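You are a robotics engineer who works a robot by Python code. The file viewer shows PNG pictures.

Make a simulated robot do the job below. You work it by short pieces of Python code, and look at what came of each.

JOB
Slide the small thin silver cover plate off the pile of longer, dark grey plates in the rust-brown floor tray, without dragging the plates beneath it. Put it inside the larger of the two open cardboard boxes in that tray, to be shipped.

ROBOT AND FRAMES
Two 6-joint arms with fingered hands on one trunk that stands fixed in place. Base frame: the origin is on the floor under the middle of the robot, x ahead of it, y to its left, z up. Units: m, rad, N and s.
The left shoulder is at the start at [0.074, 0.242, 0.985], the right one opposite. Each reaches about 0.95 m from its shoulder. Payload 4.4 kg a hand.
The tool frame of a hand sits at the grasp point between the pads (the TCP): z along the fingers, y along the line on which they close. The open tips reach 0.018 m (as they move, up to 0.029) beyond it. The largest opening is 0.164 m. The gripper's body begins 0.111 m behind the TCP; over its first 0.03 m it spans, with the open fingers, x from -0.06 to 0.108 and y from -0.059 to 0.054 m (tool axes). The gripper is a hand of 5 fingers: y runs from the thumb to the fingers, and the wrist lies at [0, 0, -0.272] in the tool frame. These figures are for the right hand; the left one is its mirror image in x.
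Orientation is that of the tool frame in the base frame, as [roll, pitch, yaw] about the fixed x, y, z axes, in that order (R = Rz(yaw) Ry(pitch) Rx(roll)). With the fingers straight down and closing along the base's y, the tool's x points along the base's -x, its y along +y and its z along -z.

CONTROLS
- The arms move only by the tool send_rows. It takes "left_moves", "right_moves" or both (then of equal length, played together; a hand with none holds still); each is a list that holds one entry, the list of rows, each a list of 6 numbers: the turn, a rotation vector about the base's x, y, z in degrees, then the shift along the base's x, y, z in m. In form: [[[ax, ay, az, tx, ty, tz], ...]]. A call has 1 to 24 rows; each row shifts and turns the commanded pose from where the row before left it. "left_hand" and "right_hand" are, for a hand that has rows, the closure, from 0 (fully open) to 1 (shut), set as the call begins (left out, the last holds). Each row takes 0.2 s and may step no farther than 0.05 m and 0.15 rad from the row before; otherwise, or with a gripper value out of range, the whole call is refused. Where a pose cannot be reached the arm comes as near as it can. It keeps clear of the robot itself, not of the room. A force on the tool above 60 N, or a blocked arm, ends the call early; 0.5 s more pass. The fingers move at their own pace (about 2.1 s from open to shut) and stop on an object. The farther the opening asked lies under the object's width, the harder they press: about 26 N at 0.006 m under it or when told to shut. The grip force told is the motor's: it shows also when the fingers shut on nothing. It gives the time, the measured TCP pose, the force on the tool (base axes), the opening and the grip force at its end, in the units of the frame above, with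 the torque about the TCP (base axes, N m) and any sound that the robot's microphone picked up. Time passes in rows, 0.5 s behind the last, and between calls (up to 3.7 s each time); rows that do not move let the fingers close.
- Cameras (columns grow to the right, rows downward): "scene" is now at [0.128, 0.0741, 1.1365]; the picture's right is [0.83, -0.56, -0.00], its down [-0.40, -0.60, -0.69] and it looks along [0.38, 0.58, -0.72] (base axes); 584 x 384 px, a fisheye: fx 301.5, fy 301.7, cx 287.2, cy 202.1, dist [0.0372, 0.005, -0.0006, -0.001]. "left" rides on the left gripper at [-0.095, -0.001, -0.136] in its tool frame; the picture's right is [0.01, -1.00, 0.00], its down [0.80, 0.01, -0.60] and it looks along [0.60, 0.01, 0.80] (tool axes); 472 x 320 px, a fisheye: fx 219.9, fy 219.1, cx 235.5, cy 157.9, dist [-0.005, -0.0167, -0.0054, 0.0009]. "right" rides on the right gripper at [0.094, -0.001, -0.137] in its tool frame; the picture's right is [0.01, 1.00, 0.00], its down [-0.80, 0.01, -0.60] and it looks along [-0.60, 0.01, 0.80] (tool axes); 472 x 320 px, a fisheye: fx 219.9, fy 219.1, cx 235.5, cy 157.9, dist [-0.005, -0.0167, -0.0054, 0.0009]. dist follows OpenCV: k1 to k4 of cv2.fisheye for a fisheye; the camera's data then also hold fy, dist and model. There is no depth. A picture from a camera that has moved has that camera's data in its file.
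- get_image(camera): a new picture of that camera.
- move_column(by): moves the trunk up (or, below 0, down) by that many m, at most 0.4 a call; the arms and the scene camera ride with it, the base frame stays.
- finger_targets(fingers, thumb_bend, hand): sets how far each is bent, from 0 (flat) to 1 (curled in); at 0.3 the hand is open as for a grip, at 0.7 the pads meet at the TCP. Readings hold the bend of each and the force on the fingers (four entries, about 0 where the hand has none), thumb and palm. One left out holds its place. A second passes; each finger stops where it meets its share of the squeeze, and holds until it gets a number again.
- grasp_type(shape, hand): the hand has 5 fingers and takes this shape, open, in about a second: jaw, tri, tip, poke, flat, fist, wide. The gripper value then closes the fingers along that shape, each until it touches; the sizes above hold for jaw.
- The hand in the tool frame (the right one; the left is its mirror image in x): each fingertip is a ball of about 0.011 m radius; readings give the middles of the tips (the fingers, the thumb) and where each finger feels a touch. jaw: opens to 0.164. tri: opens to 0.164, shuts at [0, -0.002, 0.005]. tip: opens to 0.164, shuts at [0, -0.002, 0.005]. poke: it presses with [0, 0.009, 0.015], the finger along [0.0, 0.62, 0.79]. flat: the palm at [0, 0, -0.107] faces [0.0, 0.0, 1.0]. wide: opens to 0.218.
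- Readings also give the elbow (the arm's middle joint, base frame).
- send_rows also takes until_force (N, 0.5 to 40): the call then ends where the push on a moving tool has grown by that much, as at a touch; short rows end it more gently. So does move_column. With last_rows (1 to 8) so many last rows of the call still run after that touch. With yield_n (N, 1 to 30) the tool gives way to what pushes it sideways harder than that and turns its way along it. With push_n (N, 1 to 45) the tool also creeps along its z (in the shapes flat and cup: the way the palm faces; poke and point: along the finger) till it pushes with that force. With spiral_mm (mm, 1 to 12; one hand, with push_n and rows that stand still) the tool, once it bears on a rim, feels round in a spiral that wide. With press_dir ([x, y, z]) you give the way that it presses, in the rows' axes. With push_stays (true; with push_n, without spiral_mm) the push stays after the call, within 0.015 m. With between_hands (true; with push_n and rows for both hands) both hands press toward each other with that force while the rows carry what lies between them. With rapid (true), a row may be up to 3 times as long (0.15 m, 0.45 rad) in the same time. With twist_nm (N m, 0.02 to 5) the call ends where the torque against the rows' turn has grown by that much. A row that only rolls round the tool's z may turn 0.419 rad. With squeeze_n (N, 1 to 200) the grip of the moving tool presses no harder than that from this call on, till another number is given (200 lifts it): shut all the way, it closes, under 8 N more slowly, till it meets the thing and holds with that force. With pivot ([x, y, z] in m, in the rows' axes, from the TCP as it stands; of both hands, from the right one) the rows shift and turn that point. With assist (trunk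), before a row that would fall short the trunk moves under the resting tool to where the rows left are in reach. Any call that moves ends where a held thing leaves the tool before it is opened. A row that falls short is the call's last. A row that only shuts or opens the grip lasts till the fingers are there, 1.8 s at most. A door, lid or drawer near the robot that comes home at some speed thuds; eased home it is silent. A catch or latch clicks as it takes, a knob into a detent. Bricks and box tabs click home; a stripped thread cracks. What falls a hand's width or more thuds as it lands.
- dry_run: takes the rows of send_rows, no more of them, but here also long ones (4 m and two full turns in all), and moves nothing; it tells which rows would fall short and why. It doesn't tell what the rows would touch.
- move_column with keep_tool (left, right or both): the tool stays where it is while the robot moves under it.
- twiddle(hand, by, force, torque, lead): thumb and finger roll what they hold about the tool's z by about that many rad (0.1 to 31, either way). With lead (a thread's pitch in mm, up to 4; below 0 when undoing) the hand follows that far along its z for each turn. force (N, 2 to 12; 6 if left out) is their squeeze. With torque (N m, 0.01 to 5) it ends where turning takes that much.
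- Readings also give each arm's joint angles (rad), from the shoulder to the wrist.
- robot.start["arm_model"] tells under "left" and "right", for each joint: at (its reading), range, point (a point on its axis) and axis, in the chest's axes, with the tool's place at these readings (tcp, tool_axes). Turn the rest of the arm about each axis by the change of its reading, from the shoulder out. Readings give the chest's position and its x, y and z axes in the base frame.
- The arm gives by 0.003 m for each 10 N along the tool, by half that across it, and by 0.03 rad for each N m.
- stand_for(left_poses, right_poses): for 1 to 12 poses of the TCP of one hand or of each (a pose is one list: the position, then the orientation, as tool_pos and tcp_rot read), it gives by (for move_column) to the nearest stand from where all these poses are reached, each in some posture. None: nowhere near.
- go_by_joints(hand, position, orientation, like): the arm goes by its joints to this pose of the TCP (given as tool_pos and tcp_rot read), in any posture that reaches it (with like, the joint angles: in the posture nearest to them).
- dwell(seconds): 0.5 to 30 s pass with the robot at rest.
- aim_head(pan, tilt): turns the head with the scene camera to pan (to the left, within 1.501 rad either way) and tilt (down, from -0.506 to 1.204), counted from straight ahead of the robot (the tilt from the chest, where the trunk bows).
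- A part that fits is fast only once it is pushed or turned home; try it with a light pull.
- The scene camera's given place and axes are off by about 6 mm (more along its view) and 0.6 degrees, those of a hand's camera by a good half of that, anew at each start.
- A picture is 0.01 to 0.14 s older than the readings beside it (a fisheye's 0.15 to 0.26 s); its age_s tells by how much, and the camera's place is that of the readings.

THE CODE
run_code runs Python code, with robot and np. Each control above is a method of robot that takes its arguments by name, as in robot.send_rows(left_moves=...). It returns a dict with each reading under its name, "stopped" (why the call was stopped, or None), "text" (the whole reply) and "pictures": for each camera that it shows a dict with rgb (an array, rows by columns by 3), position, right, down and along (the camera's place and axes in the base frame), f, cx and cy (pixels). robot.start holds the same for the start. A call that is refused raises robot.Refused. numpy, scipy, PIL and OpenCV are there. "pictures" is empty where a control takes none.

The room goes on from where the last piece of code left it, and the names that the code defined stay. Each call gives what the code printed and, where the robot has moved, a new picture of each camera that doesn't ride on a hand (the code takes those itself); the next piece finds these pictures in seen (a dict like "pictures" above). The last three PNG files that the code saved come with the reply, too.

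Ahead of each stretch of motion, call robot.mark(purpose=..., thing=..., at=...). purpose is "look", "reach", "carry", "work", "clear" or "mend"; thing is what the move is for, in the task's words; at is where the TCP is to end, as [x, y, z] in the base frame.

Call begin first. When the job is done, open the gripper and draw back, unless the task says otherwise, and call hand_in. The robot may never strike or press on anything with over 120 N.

Request:
begin()

```text
The code runs in /workdir/runs/start0.
t: 0.0
left_tool_pos: [0.4872, 0.4459, 0.6744]
left_tcp_rot: [-3.14, -0.002, 3.141]
left_wrist_force: [-1.1, 0.2, 0.4]
left_wrist_torque: [0.0, 0.0, 0.01]
left_finger_gap: 0.1635
left_grasp_force: 0.2
left_shape: jaw
left_bend: [0.3, 0.3]
left_finger forces: [0.1, 0.0, 0.0, 0.0, 0.0, 0.0]
left_fingertips: [[-0.0432, 0.093, 0.0068], [-0.0149, 0.0927, 0.0064], [0.0138, 0.0932, 0.0055], [0.0432, 0.0929, 0.0059], [0.0005, -0.0969, 0.0025]]
left_joint angles: [0.464, 1.087, 0.0, 1.866, 1.183, -1.963, 1.991]
left_elbow: [0.187, 0.541, 0.8373]
right_tool_pos: [0.6676, -0.0719, 0.6347]
right_tcp_rot: [-3.141, -0.001, 3.14]
right_wrist_force: [0.4, -0.6, 0.3]
right_wrist_torque: [-0.02, -0.01, -0.02]
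right_finger_gap: 0.164
right_grasp_force: 0.1
right_shape: jaw
right_bend: [0.3, 0.3]
right_finger forces: [0.0, 0.0, 0.1, 0.0, 0.0, 0.1]
right_fingertips: [[0.0434, 0.0935, 0.0064], [0.0139, 0.093, 0.0068], [-0.0141, 0.0935, 0.0066], [-0.0421, 0.0935, 0.0077], [-0.0006, -0.0967, 0.0042]]
right_joint angles: [1.117, 0.003, 0.0, 1.145, 0.126, -2.025, -1.222]
right_elbow: [0.3716, -0.1735, 0.7949]
trunk travel left (down, up): [-0.24, 0.502]
chest position: [0.0525, 0.0037, 0.9875]
chest axes: [[0.984, -0.0009, -0.178], [0.0004, 1.0, -0.0031], [0.178, 0.003, 0.984]]
head pan, tilt: [0.983, 0.798]
at 0 s; pictures: scene
```

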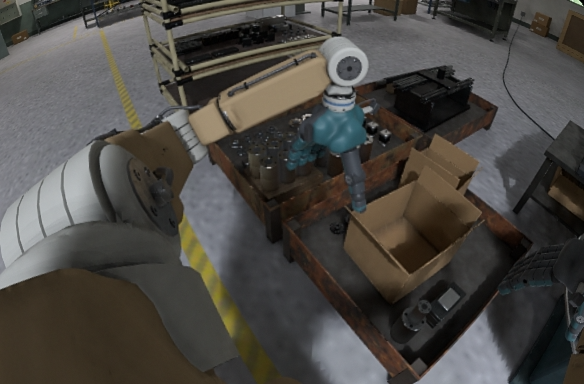

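```python
import cv2, json
from PIL import Image
def save(p,name,scale=2,crop=None):
    im=p['rgb']
    if crop: 
        x0,y0,x1,y1=crop; im=im[y0:y1,x0:x1]
    im=cv2.resize(im,None,fx=scale,fy=scale,interpolation=cv2.INTER_CUBIC)
    Image.fromarray(im).save(name)
print(robot.start.keys())
print(robot.start['arm_model'])
pics={}
for c in ['scene','left','right']:
    r=robot.get_image(camera=c)
    p=r['pictures'][c]; pics[c]=p
    print(c,{k:v for k,v in p.items() if k!='rgb'})
    save(p,c+'.png',2.5)
```

```text
dict_keys(['stopped', 'text', 't', 'left_tool_pos', 'left_tcp_rot', 'left_wrist_force', 'left_wrist_torque', 'left_finger_gap', 'left_grasp_force', 'left_shape', 'left_bend', 'left_finger forces', 'left_fingertips', 'left_joint angles', 'left_elbow', 'right_tool_pos', 'right_tcp_rot', 'right_wrist_force', 'right_wrist_torque', 'right_finger_gap', 'right_grasp_force', 'right_shape', 'right_bend', 'right_finger forces', 'right_fingertips', 'right_joint angles', 'right_elbow', 'trunk travel left (down, up)', 'chest position', 'chest axes', 'head pan, tilt', 'pictures', 'arm_model'])
{'left': {'at': [0.46496, 1.08717, 0.0, 1.86558, 1.18421, -1.9628, 1.99072], 'range': [[-1.15192, 2.96706], [-0.40143, 2.56563], [0.0, 0.0], [0.03491, 2.51327], [-2.86234, 2.86234], [-2.00713, 2.00713], [-3.00197, 3.00197]], 'point': [[0.012, 0.1673, 0.0007], [0.0215, 0.2386, 0.0031], [0.0553, 0.3304, -0.038], [0.1618, 0.5402, -0.1207], [0.2585, 0.525, -0.0731], [0.4271, 0.4409, 0.0443], [0.4372, 0.4412, -0.0097]], 'axis': [[0.0029, -0.9544, -0.2984], [0.8906, -0.1333, 0.4349], [0.0, 0.0, 0.0], [0.3242, -0.4846, -0.8125], [-0.7595, 0.3787, -0.5289], [-0.4001, -0.913, -0.0793], [-0.184, -0.0047, 0.9829]], 'slides': [False, False, False, False, False, False, False], 'tcp': [0.4771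, 0.4422, -0.223], 'tool_axes': [[-0.9829, 0.0002, -0.184], [-0.0007, 1.0, 0.0047], [0.184, 0.0047, -0.9829]]}, 'right': {'at': [1.11753, 0.00279, 0.0, 1.14529, 0.12566, -2.02458, -1.22121], 'range': [[-1.15192, 2.96706], [-0.40143, 2.56563], [0.0, 0.0], [0.03491, 2.51327], [-2.86234, 2.86234], [-2.00713, 2.00713], [-3.00197, 3.00197]], 'point': [[0.0122, -0.1735, -0.0004], [0.0313, -0.242, 0.011], [0.1229, -0.2252, -0.0398], [0.3498, -0.178, -0.1318], [0.4468, -0.145, -0.0948], [0.6131, -0.0773, 0.0357], [0.6232, -0.0771, -0.0183]], 'axis': [[-0.0018, -0.9562, 0.2926], [-0.4309, -0.2633, -0.8631], [0.0, 0.0, 0.0], [0.2625, -0.9517, 0.1592], [0.7489, 0.305, 0.5883], [0.3367, -0.9398, 0.0586], [0.1847, 0.0049, -0.9828]], 'slides': [False, False, False, False, False, False, False], 'tcp': [0.6633, -0.076, -0.2316], 'tool_axes': [[-0.9828, 0.0008, -0.1847], [-0.0001, 1.0, 0.005], [0.1847, 0.0049, -0.9828]]}}
scene {'position': array([0.128 , 0.0741, 1.1365]), 'right': array([ 0.8317, -0.5552, -0.0048]), 'down': array([-0.4028, -0.5974, -0.6934]), 'along': array([ 0.3821,  0.5787, -0.7205]), 'f': 301.5, 'cx': 287.2, 'cy': 202.1, 'fy': 301.7, 'dist': array([ 0.0372,  0.005 , -0.0006, -0.001 ]), 'model': 'fisheye', 'age_s': 0.221}
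left {'position': array([0.5825, 0.4469, 0.8108]), 'right': array([-0.0125, -0.9999,  0.0015]), 'down': array([-0.7996,  0.0109,  0.6004]), 'along': array([-0.6004,  0.0062, -0.7997]), 'f': 219.9, 'cx': 235.5, 'cy': 157.9, 'fy': 219.1, 'dist': array([-0.005 , -0.0167, -0.0054,  0.0009]), 'model': 'fisheye', 'age_s': 0.23}
right {'position': array([ 0.5738, -0.0734,  0.7724]), 'right': array([-1.260e-02,  9.999e-01, -9.000e-04]), 'down': array([0.8011, 0.0106, 0.5985]), 'along': array([ 0.5984,  0.0068, -0.8012]), 'f': 219.9, 'cx': 235.5, 'cy': 157.9, 'fy': 219.1, 'dist': array([-0.005 , -0.0167, -0.0054,  0.0009]), 'model': 'fisheye', 'age_s': 0.23}
at 0 s; pictures: scene.png, left.png, right.png
```

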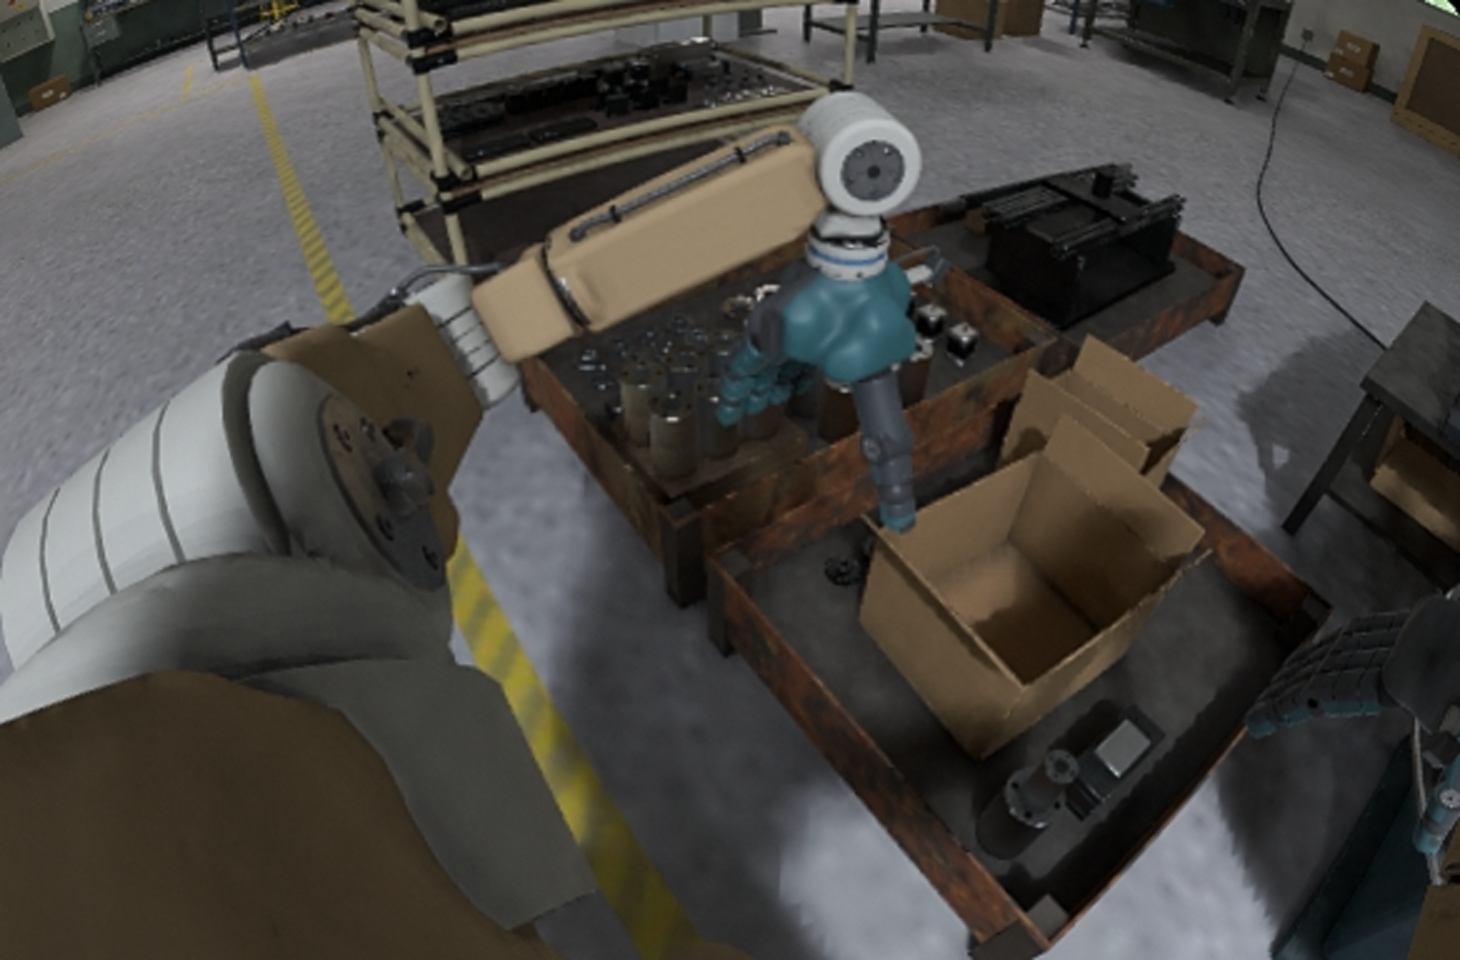

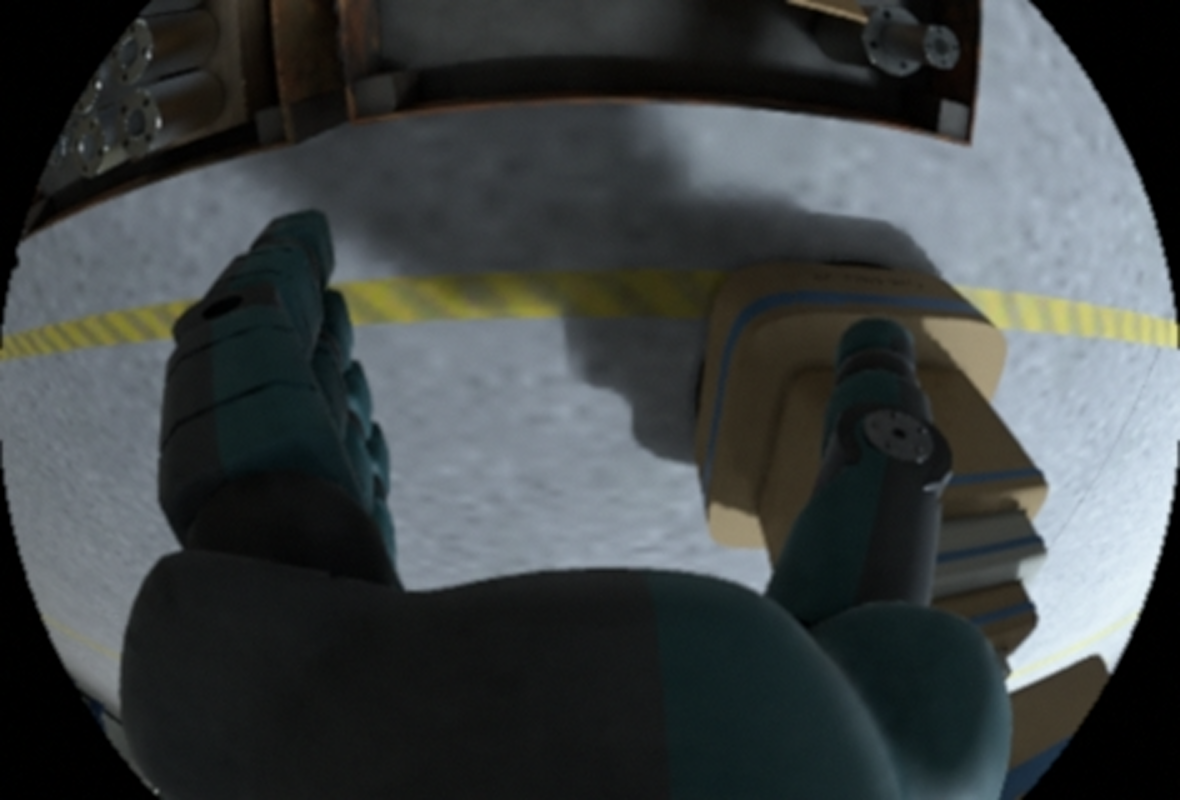

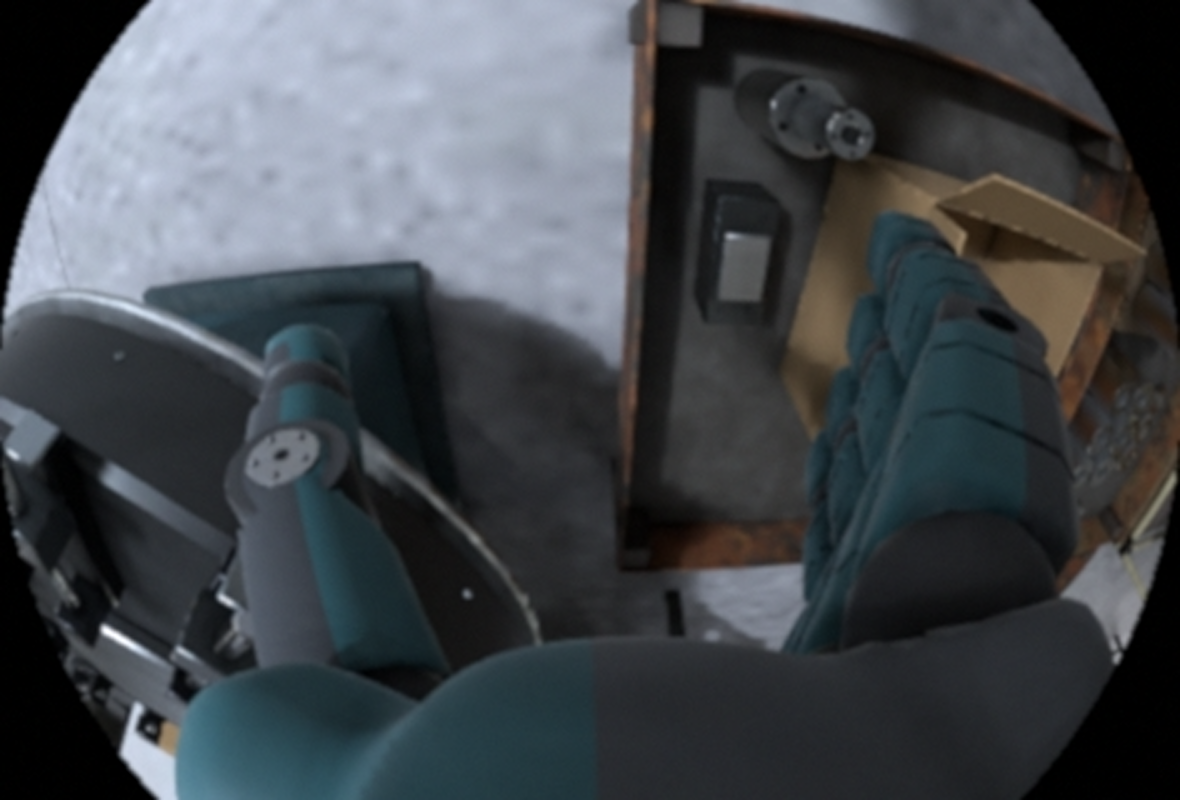

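```python
def gam(p,g=0.6):
    q=dict(p); q['rgb']=(255*(p['rgb']/255.)**g).astype(np.uint8); return q
save(gam(pics['scene']),'a.png',9,(385,260,495,360))
save(gam(pics['right']),'b.png',9,(250,15,360,145))
def ray(p,u,v):
    K=np.array([[p['f'],0,p['cx']],[0,p['fy'],p['cy']],[0,0,1.]])
    x=(u-p['cx'])/p['f']; y=(v-p['cy'])/p['fy']
    td=np.hypot(x,y); th=td; k=p['dist']
    for i in range(20):
        f=th*(1+k[0]*th**2+k[1]*th**4+k[2]*th**6+k[3]*th**8)-td
        df=1+3*k[0]*th**2+5*k[1]*th**4+7*k[2]*th**6+9*k[3]*th**8
        th-=f/df
    s=np.sin(th)/td if td>1e-9 else 1
    d=x*s*np.array(p['right'])+y*s*np.array(p['down'])+np.cos(th)*np.array(p['along'])
    return np.array(p['position']),d/np.linalg.norm(d)
def proj(p,X):
    X=np.atleast_2d(np.array(X,float))-np.array(p['position'])
    x=X@p['right'];y=X@p['down'];z=X@p['along']
    r=np.hypot(x,y);th=np.arctan2(r,z);k=p['dist']
    td=th*(1+k[0]*th**2+k[1]*th**4+k[2]*th**6+k[3]*th**8)
    s=td/np.maximum(r,1e-12)
    return np.stack([p['cx']+p['f']*x*s,p['cy']+p['fy']*y*s],1)
def onz(p,u,v,z):
    o,d=ray(p,u,v); return o+d*(z-o[2])/d[2]
def tri(obs):
    A=np.zeros((3,3));b=np.zeros(3);rs=[]
    for p,u,v in obs:
        o,d=ray(p,u,v);M=np.eye(3)-np.outer(d,d);A+=M;b+=M@o;rs.append((o,M))
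    X=np.linalg.solve(A,b)
    return X,[round(float(np.linalg.norm(M@(X-o))),4) for o,M in rs]
```

```text
at 0 s; pictures: a.png, b.png
```

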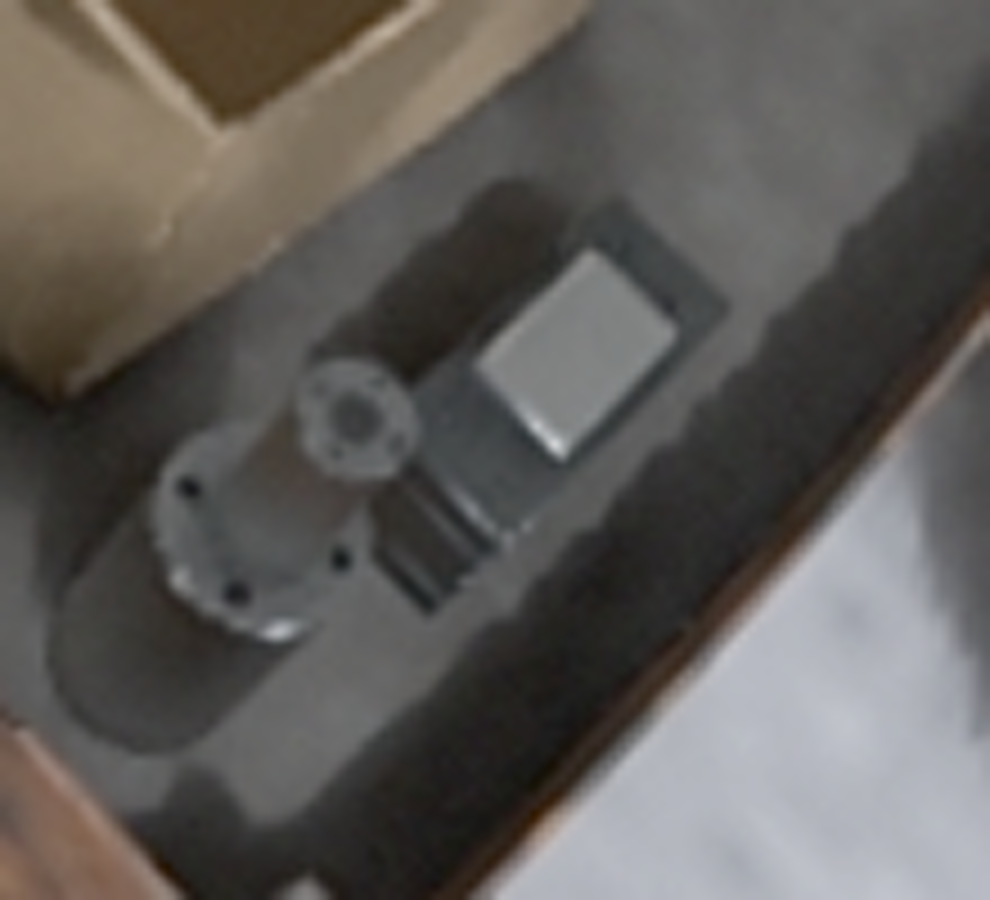

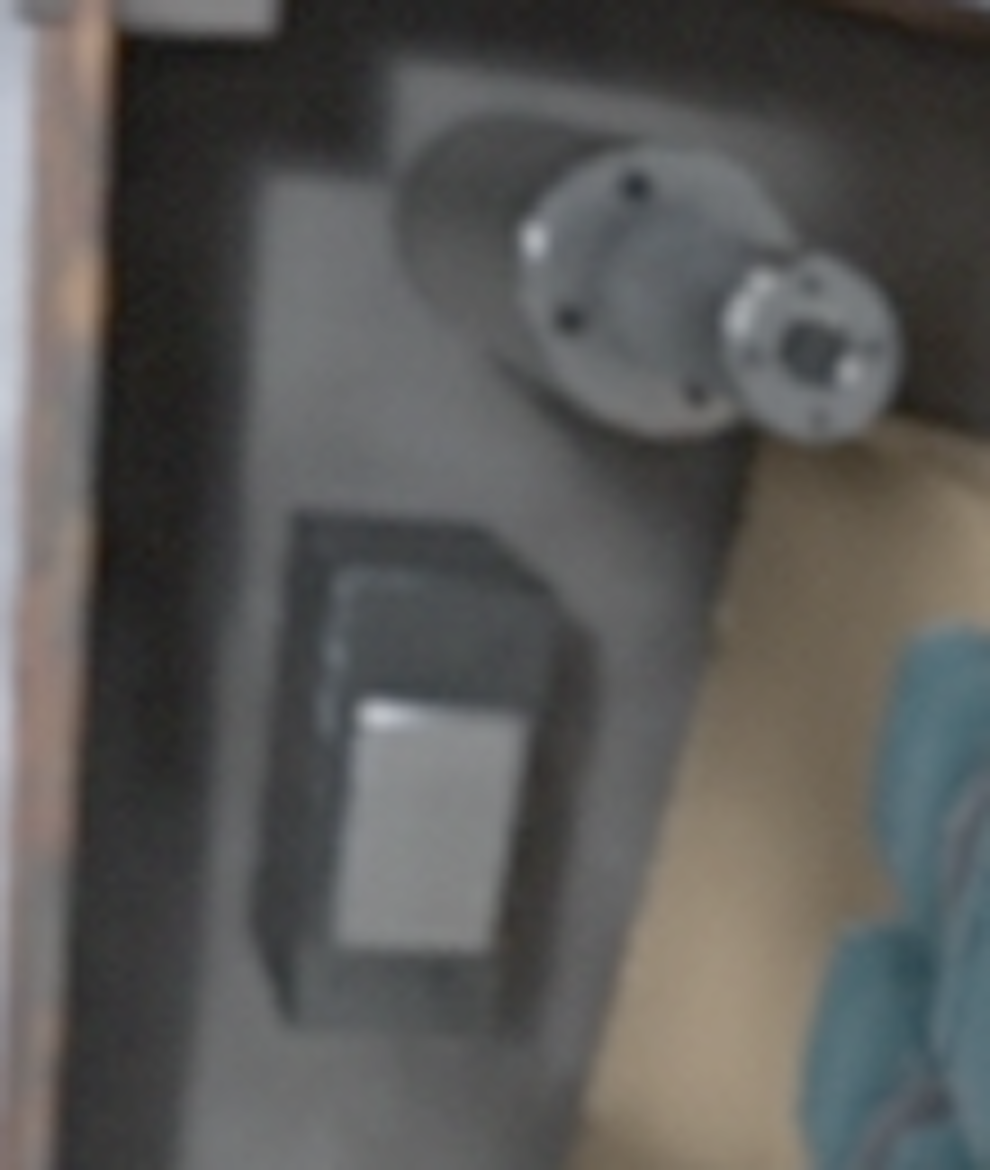

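```python
S=pics['scene'];R=pics['right'];L=pics['left']
def A(X,Y): return (S,385+(X+.5)/9-.5,260+(Y+.5)/9-.5)
def B(X,Y): return (R,250+(X+.5)/9-.5,15+(Y+.5)/9-.5)
def S2(X,Y): return (S,(X+.5)/2.5-.5,(Y+.5)/2.5-.5)
def R2(X,Y): return (R,(X+.5)/2.5-.5,(Y+.5)/2.5-.5)
def L2(X,Y): return (L,(X+.5)/2.5-.5,(Y+.5)/2.5-.5)
np.set_printoptions(precision=4,suppress=True)
for n,o in dict(near_r=[A(563,461),B(358,702)],near_l=[A(474,365),B(530,711)],far_l=[A(592,247),B(490,951)],far_r=[A(680,329),B(333,946)],
  pile_nr=[A(506,548),B(338,568)],pile_fr=[A(733,303),B(296,1030)],pile_fl=[A(620,197),B(492,1030)],pile_bot_nr=[A(428,614),B(293,512)],
  cyl_top=[A(357,418),B(812,350),L2(940,46)],cylhole=[A(236,594),B(570,318)],
  tray_nr=[S2(1047,950),R2(645,0),L2(970,143)], tray_fr=[S2(1330,607),R2(620,570)], tray_nl=[S2(712,555),L2(352,120),R2(1125,140)],
  boxtop_nr=[S2(1024,686),R2(965,235)], boxbot_nr=[S2(980,757),R2(838,160)], boxbot_fr=[S2(1130,655),R2(780,372)]).items():
    print(n,*tri(o))
save(gam(S),'a.png',5,(320,120,540,330))
save(gam(R),'b.png',5,(230,0,472,240))
```

```text
near_r [0.7585 0.0687 0.2483] [0.0043, 0.0043]
near_l [0.7559 0.1186 0.2543] [0.0047, 0.0047]
far_l [0.8349 0.1191 0.254 ] [0.0051, 0.0051]
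far_r [0.8363 0.0705 0.2532] [0.0058, 0.0058]
pile_nr [0.7215 0.0611 0.237 ] [0.0038, 0.0038]
pile_fr [0.8664 0.0626 0.2511] [0.0051, 0.0051]
pile_fl [0.8636 0.1253 0.2526] [0.0054, 0.0054]
pile_bot_nr [0.7241 0.0634 0.1615] [0.004, 0.004]
cyl_top [0.6273 0.1324 0.3612] [0.0078, 0.005, 0.0049]
cylhole [0.6409 0.123  0.2167] [0.0012, 0.0012]
tray_nr [ 0.5258 -0.0224  0.2251] [0.0023, 0.0017, 0.0017]
tray_fr [ 1.3299 -0.0155  0.2542] [0.009, 0.009]
tray_nl [0.5231 0.6997 0.238 ] [0.0152, 0.002, 0.0167]
boxtop_nr [0.6724 0.2352 0.3908] [0.013, 0.013]
boxbot_nr [0.6871 0.2335 0.1396] [0.0046, 0.0046]
boxbot_fr [0.9677 0.1869 0.2026] [0.0096, 0.0096]
at 0 s; pictures: a.png, b.png
```

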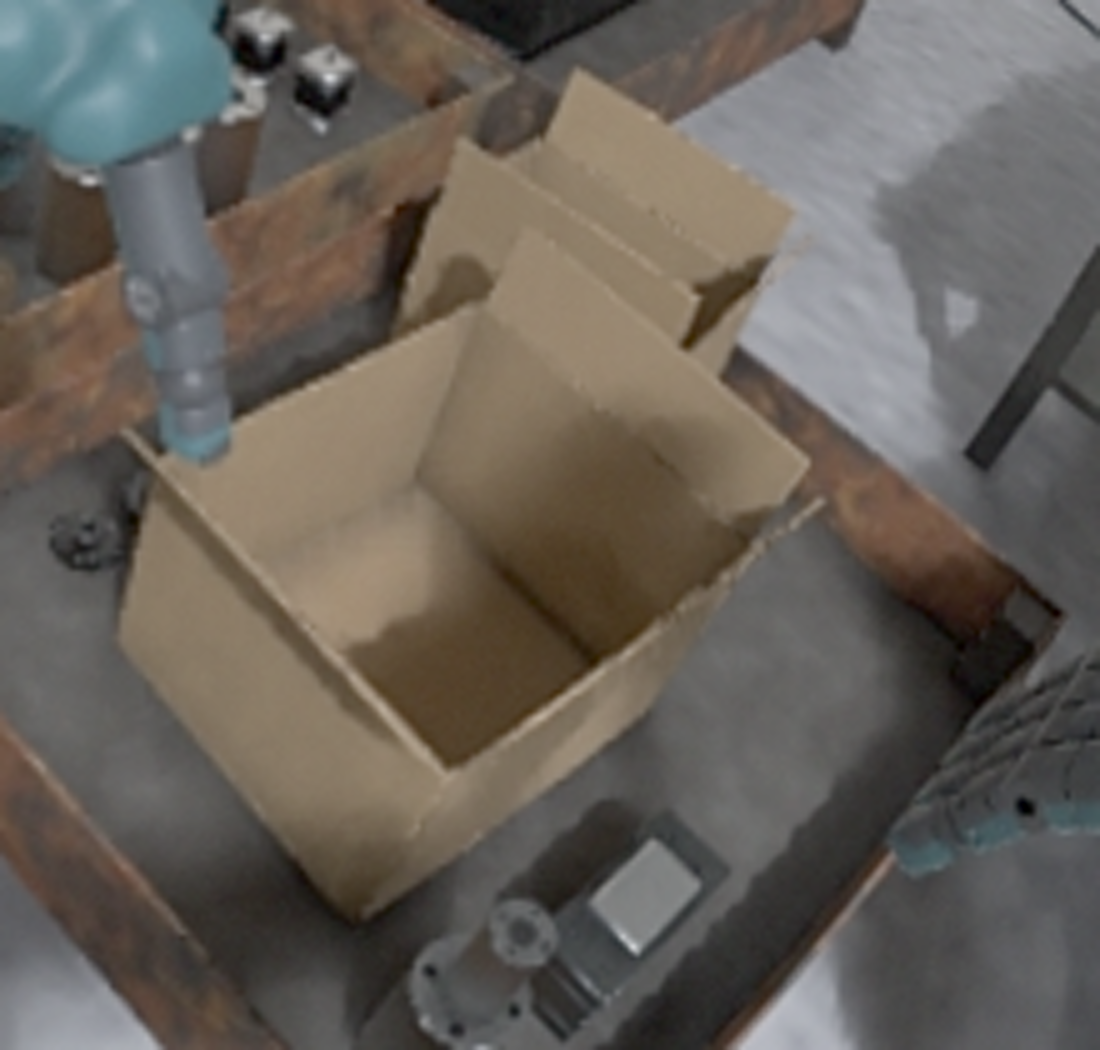

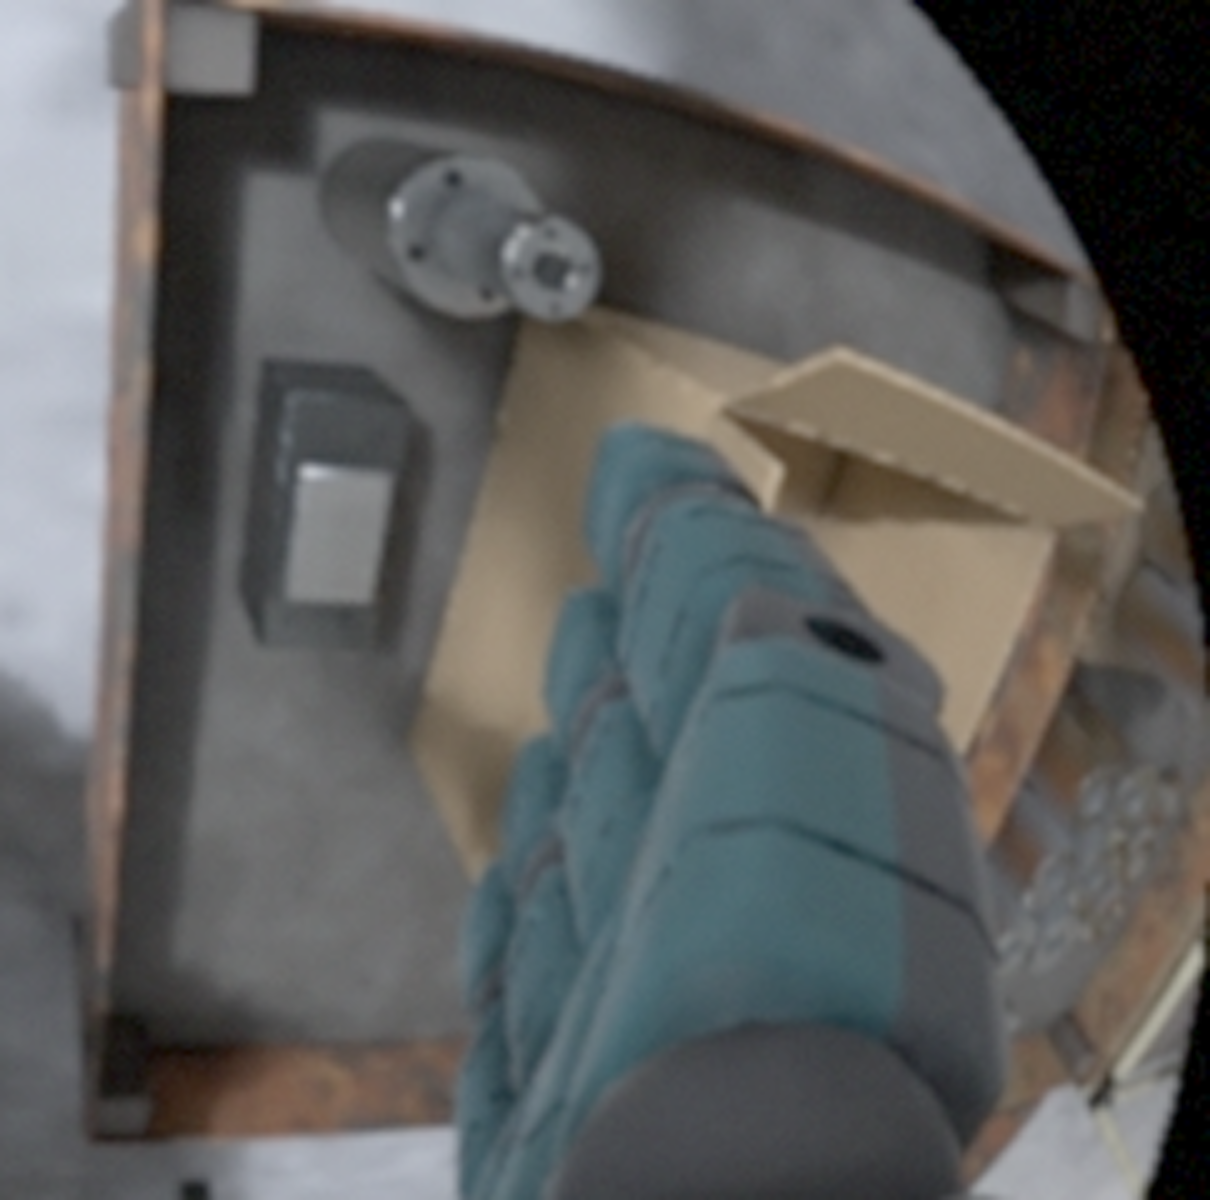

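```python
from scipy.spatial.transform import Rotation as Rot
def S5(X,Y): return (S,320+(X+.5)/5-.5,120+(Y+.5)/5-.5)
def R5(X,Y): return (R,230+(X+.5)/5-.5,0+(Y+.5)/5-.5)
for n,o in dict(rim_nr=[S5(410,835),R5(722,410)],flapN_r=[S5(445,775),R5(840,347)],flapN_l=[S5(125,432),R5(1142,507)],rim_nl=[S5(160,478),R5(1052,530)],flapR_n=[S5(450,772),R5(783,465)],bot_nr=[S5(358,920),R5(522,318)],bot_fr=[S5(648,712),R5(413,738)]).items():
    print(n,*tri(o))
for z in (0.12,0.14,0.16):
  print(z,[onz(*S5(*q),z) for q in [(358,920),(648,712),(120,640),(418,480)]])
for z in (0.36,0.38):
  print(z,[onz(*S5(*q),z) for q in [(410,835),(750,540),(160,478),(485,303)]])
def sf(hand,ps):
    try:
        r=robot.stand_for(**{hand+'_poses':ps}); return r['text']
    except Exception as e: return str(e)
for hand in ('right','left'):
  for p in [(0.80,0.09,0.25),(0.89,0.09,0.25),(0.80,0.33,0.17),(0.78,0.31,0.6)]:
    print(hand,p,sf(hand,[list(p)+[np.pi,0,np.pi]]))
```

```text
rim_nr [0.662  0.2343 0.3335] [0.0166, 0.0166]
flapN_r [0.6152 0.2161 0.4467] [0.0005, 0.0005]
flapN_l [0.6424 0.5201 0.4266] [0.0064, 0.0064]
rim_nl [0.689  0.5197 0.3578] [0.0024, 0.0024]
flapR_n [0.6696 0.2336 0.3945] [0.012, 0.012]
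bot_nr [0.6868 0.233  0.1325] [0.0041, 0.0041]
bot_fr [0.9743 0.1955 0.1844] [0.0094, 0.0094]
0.12 [array([0.6971, 0.2382, 0.12  ]), array([1.0434, 0.2092, 0.12  ]), array([0.7157, 0.5424, 0.12  ]), array([1.0681, 0.5146, 0.12  ])]
0.14 [array([0.6859, 0.2349, 0.14  ]), array([1.0254, 0.2066, 0.14  ]), array([0.7041, 0.5332, 0.14  ]), array([1.0496, 0.5059, 0.14  ])]
0.16 [array([0.6747, 0.2317, 0.16  ]), array([1.0074, 0.2039, 0.16  ]), array([0.6926, 0.524 , 0.16  ]), array([1.0311, 0.4973, 0.16  ])]
0.36 [array([0.6281, 0.2192, 0.36  ]), array([1.0229, 0.2155, 0.36  ]), array([0.6902, 0.5202, 0.36  ]), array([1.0461, 0.5058, 0.36  ])]
0.38 [array([0.6152, 0.2155, 0.38  ]), array([0.9998, 0.2118, 0.38  ]), array([0.6758, 0.5087, 0.38  ]), array([1.0224, 0.4947, 0.38  ])]
right (0.8, 0.09, 0.25) by: None
right (0.89, 0.09, 0.25) by: None
right (0.8, 0.33, 0.17) by: None
right (0.78, 0.31, 0.6) by: None
left (0.8, 0.09, 0.25) by: None
left (0.89, 0.09, 0.25) by: None
left (0.8, 0.33, 0.17) by: None
left (0.78, 0.31, 0.6) by: None
at 0 s; pictures: scene
```

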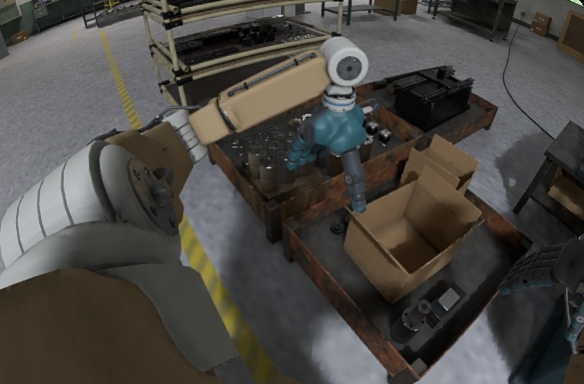

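```python
def Rdown(yaw_deg,tilt_deg,spin_deg=0):
    # tool z tilted from straight down toward azimuth yaw; spin about tool z (0: default x back, y left)
    R0=Rot.from_euler('xyz',[np.pi,0,np.pi])
    return Rot.from_euler('z',yaw_deg,degrees=True)*Rot.from_euler('y',-tilt_deg,degrees=True)*R0*Rot.from_euler('z',spin_deg,degrees=True)
def pose(p,Rr): return [float(x) for x in list(p)+list(Rr.as_euler('xyz'))]
print(sf('right',[[0.6676,-0.0719,0.6347,np.pi,0,np.pi]]))
print(Rdown(0,30).as_matrix())
for hand,yaw in (('right',25),('left',-12)):
  for p in [(0.72,0.09,0.25),(0.80,0.09,0.25),(0.88,0.09,0.25)]:
    print(hand,p,[(t,sf(hand,[pose(p,Rdown(yaw,t))])) for t in (0,10,20,30,40,50,60,70,80)])
for hand,yaw in (('right',40),('left',8)):
  for p in [(0.8,0.33,0.17),(0.8,0.33,0.25),(0.8,0.33,0.35),(0.8,0.33,0.5)]:
    print(hand,p,[(t,sf(hand,[pose(p,Rdown(yaw,t))])) for t in (0,10,20,30,40,50,60,70,80)])
```

```text
by: 0.0
[[-0.866  0.     0.5  ]
 [ 0.     1.     0.   ]
 [-0.5    0.    -0.866]]
right (0.72, 0.09, 0.25) [(0, 'by: None'), (10, 'by: None'), (20, 'by: None'), (30, 'by: None'), (40, 'by: None'), (50, 'by: None'), (60, 'by: None'), (70, 'by: None'), (80, 'by: None')]
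right (0.8, 0.09, 0.25) [(0, 'by: None'), (10, 'by: None'), (20, 'by: None'), (30, 'by: None'), (40, 'by: -0.2'), (50, 'by: -0.2'), (60, 'by: -0.2'), (70, 'by: -0.2'), (80, 'by: None')]
right (0.88, 0.09, 0.25) [(0, 'by: None'), (10, 'by: None'), (20, 'by: None'), (30, 'by: None'), (40, 'by: None'), (50, 'by: None'), (60, 'by: None'), (70, 'by: None'), (80, 'by: None')]
left (0.72, 0.09, 0.25) [(0, 'by: None'), (10, 'by: -0.2'), (20, 'by: -0.2'), (30, 'by: -0.2'), (40, 'by: -0.2'), (50, 'by: -0.1'), (60, 'by: -0.1'), (70, 'by: None'), (80, 'by: None')]
left (0.8, 0.09, 0.25) [(0, 'by: None'), (10, 'by: None'), (20, 'by: -0.2'), (30, 'by: -0.2'), (40, 'by: -0.2'), (50, 'by: -0.2'), (60, 'by: -0.2'), (70, 'by: -0.2'), (80, 'by: -0.2')]
left (0.88, 0.09, 0.25) [(0, 'by: None'), (10, 'by: None'), (20, 'by: None'), (30, 'by: None'), (40, 'by: None'), (50, 'by: None'), (60, 'by: None'), (70, 'by: None'), (80, 'by: None')]
right (0.8, 0.33, 0.17) [(0, 'by: None'), (10, 'by: None'), (20, 'by: None'), (30, 'by: None'), (40, 'by: None'), (50, 'by: None'), (60, 'by: None'), (70, 'by: None'), (80, 'by: None')]
right (0.8, 0.33, 0.25) [(0, 'by: None'), (10, 'by: None'), (20, 'by: None'), (30, 'by: None'), (40, 'by: None'), (50, 'by: None'), (60, 'by: None'), (70, 'by: None'), (80, 'by: None')]
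right (0.8, 0.33, 0.35) [(0, 'by: None'), (10, 'by: None'), (20, 'by: None'), (30, 'by: None'), (40, 'by: None'), (50, 'by: None'), (60, 'by: None'), (70, 'by: None'), (80, 'by: None')]
right (0.8, 0.33, 0.5) [(0, 'by: None'), (10, 'by: None'), (20, 'by: None'), (30, 'by: None'), (40, 'by: None'), (50, 'by: None'), (60, 'by: None'), (70, 'by: None'), (80, 'by: None')]
left (0.8, 0.33, 0.17) [(0, 'by: None'), (10, 'by: None'), (20, 'by: None'), (30, 'by: None'), (40, 'by: -0.2'), (50, 'by: -0.2'), (60, 'by: -0.2'), (70, 'by: None'), (80, 'by: None')]
left (0.8, 0.33, 0.25) [(0, 'by: None'), (10, 'by: None'), (20, 'by: -0.2'), (30, 'by: -0.2'), (40, 'by: -0.2'), (50, 'by: -0.2'), (60, 'by: -0.2'), (70, 'by: -0.2'), (80, 'by: -0.2')]
left (0.8, 0.33, 0.35) [(0, 'by: None'), (10, 'by: -0.2'), (20, 'by: -0.2'), (30, 'by: -0.2'), (40, 'by: -0.2'), (50, 'by: -0.2'), (60, 'by: -0.2'), (70, 'by: -0.2'), (80, 'by: -0.2')]
left (0.8, 0.33, 0.5) [(0, 'by: None'), (10, 'by: -0.2'), (20, 'by: -0.2'), (30, 'by: -0.2'), (40, 'by: -0.2'), (50, 'by: -0.1'), (60, 'by: -0.1'), (70, 'by: -0.1'), (80, 'by: -0.1')]
at 0 s; pictures: scene
```

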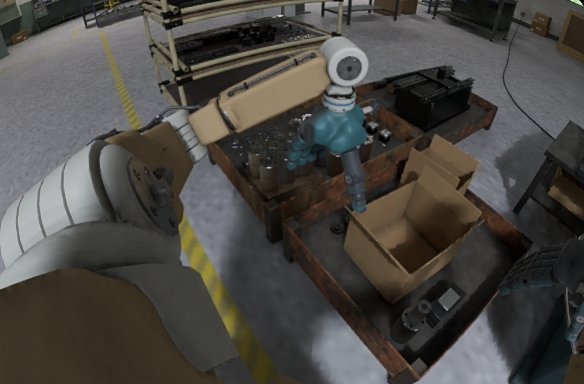

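```python
from scipy.optimize import least_squares
AM=robot.start['arm_model']
def chest_of(r): 
    return np.array(r['chest position']),np.array(r['chest axes']).T   # columns = axes
def fk(hand,q,chest):
    m=AM[hand];Rr=np.eye(3);t=np.zeros(3);pts=[];axs=[]
    for i in range(7):
        p=np.array(m['point'][i]);a=np.array(m['axis'][i])
        pts.append(Rr@p+t);axs.append(Rr@a)
        if np.linalg.norm(a)<.5: continue
        Ri=Rot.from_rotvec(a/np.linalg.norm(a)*(q[i]-m['at'][i])).as_matrix()
        t=Rr@(p-Ri@p)+t;Rr=Rr@Ri
    P=Rr@np.array(m['tcp'])+t;T=Rr@np.array(m['tool_axes']).T
    c,C=chest
    return C@P+c,C@T,np.array([C@p+c for p in pts]),np.array([C@a for a in axs])
ch0=chest_of(robot.start)
for h in ('left','right'):
    P,T,pts,axs=fk(h,robot.start[h+'_joint angles'],ch0);print(P,Rot.from_matrix(T).as_euler('xyz'));print(pts)
IDX=[0,1,3,4,5,6]
def ik(hand,P,Rm,chest,q0):
    rg=np.array(AM[hand]['range'])[IDX]
    def full(x):
        q=np.zeros(7);q[IDX]=x;return q
    def f(x):
        p,T,_,_=fk(hand,full(x),chest)
        return np.r_[p-P,0.3*Rot.from_matrix(T@Rm.T).as_rotvec()]
    x0=np.clip(np.array(q0)[IDX],rg[:,0]+1e-3,rg[:,1]-1e-3)
    s=least_squares(f,x0,bounds=(rg[:,0],rg[:,1]),xtol=1e-6,ftol=1e-8,max_nfev=80)
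    return full(s.x),np.linalg.norm(s.fun)
# bisect reach with stand_for
import time
t0=time.time()
for (y,z,t) in [(0.3,0.25,30),(0.3,0.17,30),(0.3,0.35,40),(0.09,0.25,30),(0.09,0.25,10),(0.35,0.2,15)]:
    lo,hi=0.6,1.1
    for i in range(7):
        m=(lo+hi)/2
        r=robot.stand_for(left_poses=[pose((m,y,z),Rdown(0,t))])
        if r.get('by') is None: hi=m
        else: lo=m;by=r['by']
    w=np.array([lo,y,z])+Rdown(0,t).apply([0,0,-0.272])
    print(y,z,t,lo,by,w)
print(time.time()-t0)
```

```text
[0.4822 0.4451 0.6814] [ 3.1389  0.0056 -3.1415]
[[0.0645 0.171  0.9855]
 [0.0743 0.2423 0.986 ]
 [0.1002 0.3339 0.9392]
 [0.1902 0.5434 0.8381]
 [0.2939 0.5282 0.8677]
 [0.4807 0.4443 0.9533]
 [0.481  0.4445 0.8984]]
[ 0.6636 -0.0738  0.6414] [3.1399 0.0056 3.141 ]
[[ 0.0644 -0.1698  0.9855]
 [ 0.0852 -0.2383  0.9935]
 [ 0.1662 -0.2218  0.9271]
 [ 0.3731 -0.1751  0.7959]
 [ 0.4752 -0.1421  0.8149]
 [ 0.6622 -0.0742  0.9134]
 [ 0.6624 -0.0742  0.8584]]
0.3 0.25 30 0.8460937500000001 -0.2 [0.7101 0.3    0.4856]
0.3 0.17 30 0.7992187500000001 -0.2 [0.6632 0.3    0.4056]
0.3 0.35 40 0.9164062500000001 -0.2 [0.7416 0.3    0.5584]
0.09 0.25 30 0.8304687500000001 -0.2 [0.6945 0.09   0.4856]
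0.09 0.25 10 0.7562500000000001 -0.2 [0.709  0.09   0.5179]
0.35 0.2 15 0.7601562500000001 -0.2 [0.6898 0.35   0.4627]
4.280268907546997
at 0 s; pictures: scene
```

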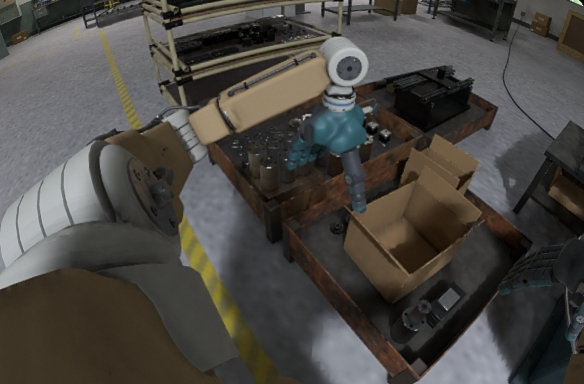

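```python
robot.mark(purpose="look",thing="pile of plates and the room beside the right hand",at=[0.4872,0.4459,0.6744])
r=robot.aim_head(pan=0.0,tilt=0.8)
print(r['text'])
S1=robot.get_image(camera='scene')['pictures']['scene']
print({k:v for k,v in S1.items() if k!='rgb'})
save(gam(S1,0.7),'a.png',2.5)
```

```text
t: 1.7
left_tool_pos: [0.487, 0.4461, 0.6742]
left_tcp_rot: [-3.138, -0.004, 3.141]
left_wrist_force: [-0.8, 0.3, 0.6]
left_wrist_torque: [0.01, 0.03, 0.0]
left_finger_gap: 0.1635
left_grasp_force: 0.0
left_shape: jaw
left_bend: [0.3, 0.3]
left_finger forces: [0.1, 0.0, 0.0, 0.1, 0.0, 0.0]
left_fingertips: [[-0.0432, 0.093, 0.0068], [-0.0149, 0.0927, 0.0064], [0.0138, 0.0932, 0.0055], [0.0432, 0.0929, 0.0059], [0.0005, -0.0969, 0.0025]]
left_joint angles: [0.466, 1.087, 0.0, 1.864, 1.185, -1.963, 1.99]
left_elbow: [0.187, 0.541, 0.8373]
right_tool_pos: [0.6674, -0.0714, 0.6348]
right_tcp_rot: [-3.141, -0.001, 3.14]
right_wrist_force: [-0.1, 0.7, 0.3]
right_wrist_torque: [0.01, -0.01, -0.03]
right_finger_gap: 0.164
right_grasp_force: 0.0
right_shape: jaw
right_bend: [0.3, 0.3]
right_finger forces: [0.1, 0.1, 0.1, 0.0, 0.0, 0.0]
right_fingertips: [[0.0434, 0.0935, 0.0064], [0.0139, 0.093, 0.0068], [-0.0141, 0.0935, 0.0066], [-0.0421, 0.0935, 0.0077], [-0.0006, -0.0967, 0.0042]]
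right_joint angles: [1.119, 0.002, 0.0, 1.145, 0.124, -2.026, -1.22]
right_elbow: [0.3763, -0.1734, 0.7955]
trunk travel left (down, up): [-0.24, 0.502]
chest position: [0.0526, 0.0036, 0.9875]
chest axes: [[0.984, -0.0005, -0.1781], [0.0, 1.0, -0.0031], [0.1781, 0.003, 0.984]]
head pan, tilt: [0.002, 0.801]
{'position': array([0.1656, 0.0037, 1.1361]), 'right': array([ 0.0017, -1.    ,  0.003 ]), 'down': array([-0.7236, -0.0033, -0.6902]), 'along': array([ 0.6903, -0.001 , -0.7236]), 'f': 301.5, 'cx': 287.2, 'cy': 202.1, 'fy': 301.7, 'dist': array([ 0.0372,  0.005 , -0.0006, -0.001 ]), 'model': 'fisheye', 'age_s': 0.21}
at 2 s; pictures: scene, a.png
```

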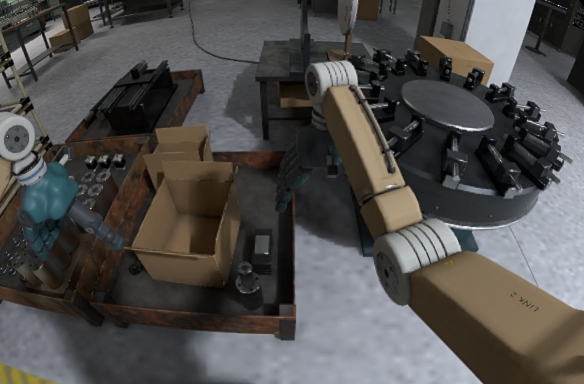

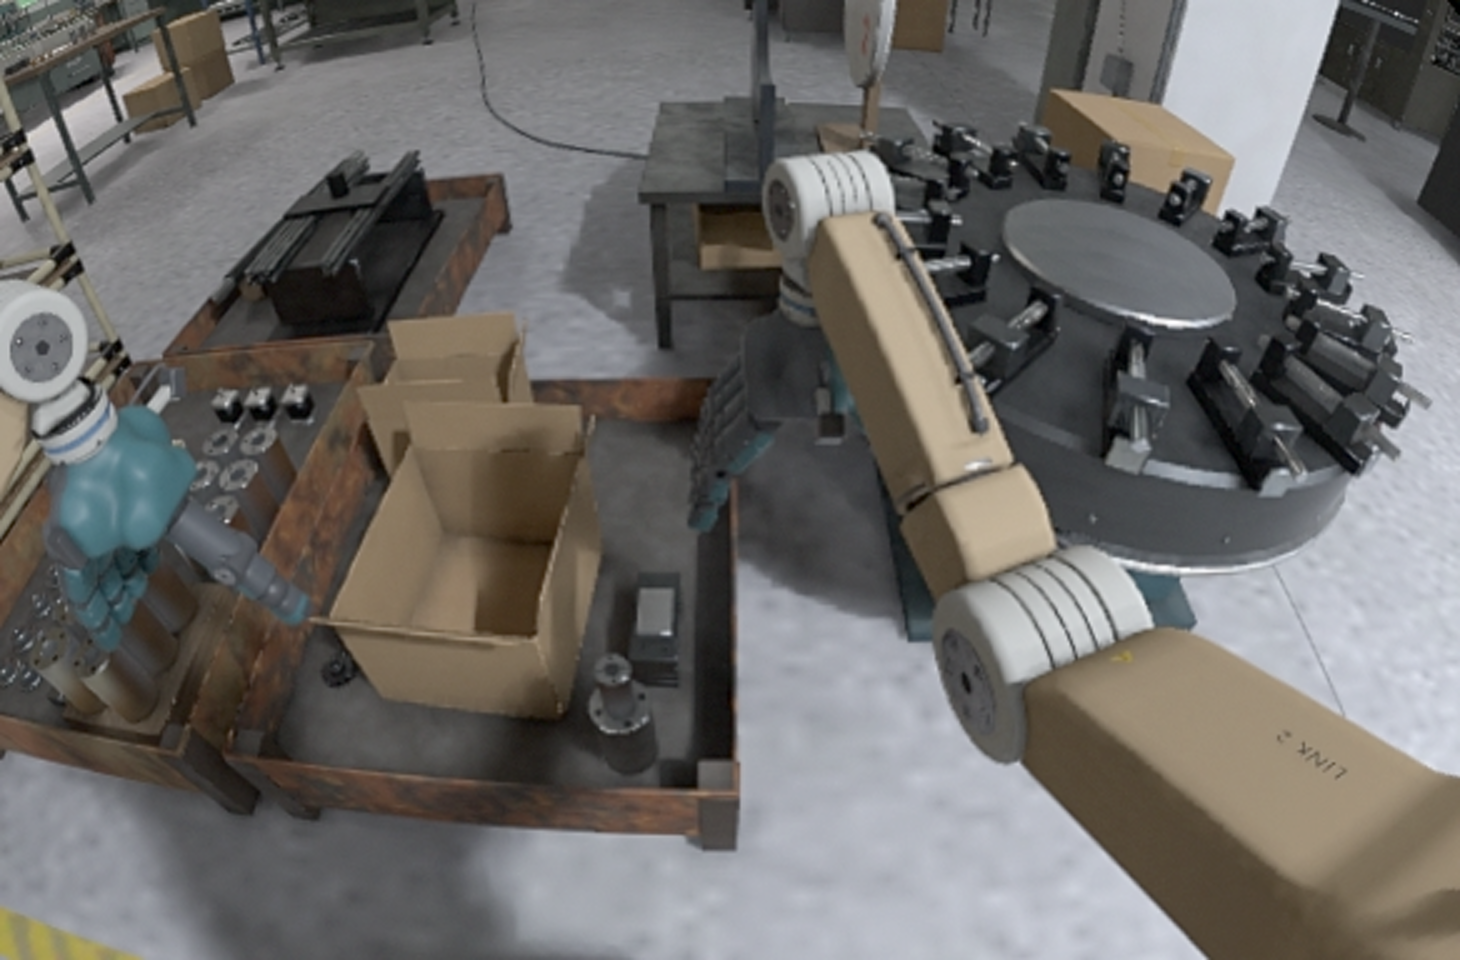

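```python
def T2(X,Y): return (S1,(X+.5)/2.5-.5,(Y+.5)/2.5-.5)
print(tri([T2(908,641),R2(418,263)]), tri([T2(1195,629),R2(147,293)]))
obs=[T2(1060,545),T2(1120,565),T2(1200,572),T2(1280,557),T2(1330,522),R2(20,312),R2(80,295),R2(150,310),R2(250,363),R2(400,465),R2(490,555),R2(540,635)]
def f(x):
    return [np.hypot(*(onz(*o,x[2])[:2]-x[:2]))-x[3] for o in obs]
s=least_squares(f,[1,-0.7,0.5,0.4]);print(s.x,np.round(s.fun,3))
save(gam(S1),'a.png',7,(115,140,305,345))
save(gam(S1),'b.png',12,(225,220,305,320))
```

```text
(array([ 0.876 , -0.324 ,  0.0507]), [0.0041, 0.0041]) (array([ 0.9233, -0.9861, -0.0286]), [0.0041, 0.0041])
[ 1.2106 -0.6349  0.4526  0.5126] [-0.01  -0.002 -0.003 -0.002  0.005 -0.005  0.004  0.008  0.005  0.005
 -0.002 -0.002]
at 2 s; pictures: a.png, b.png
```

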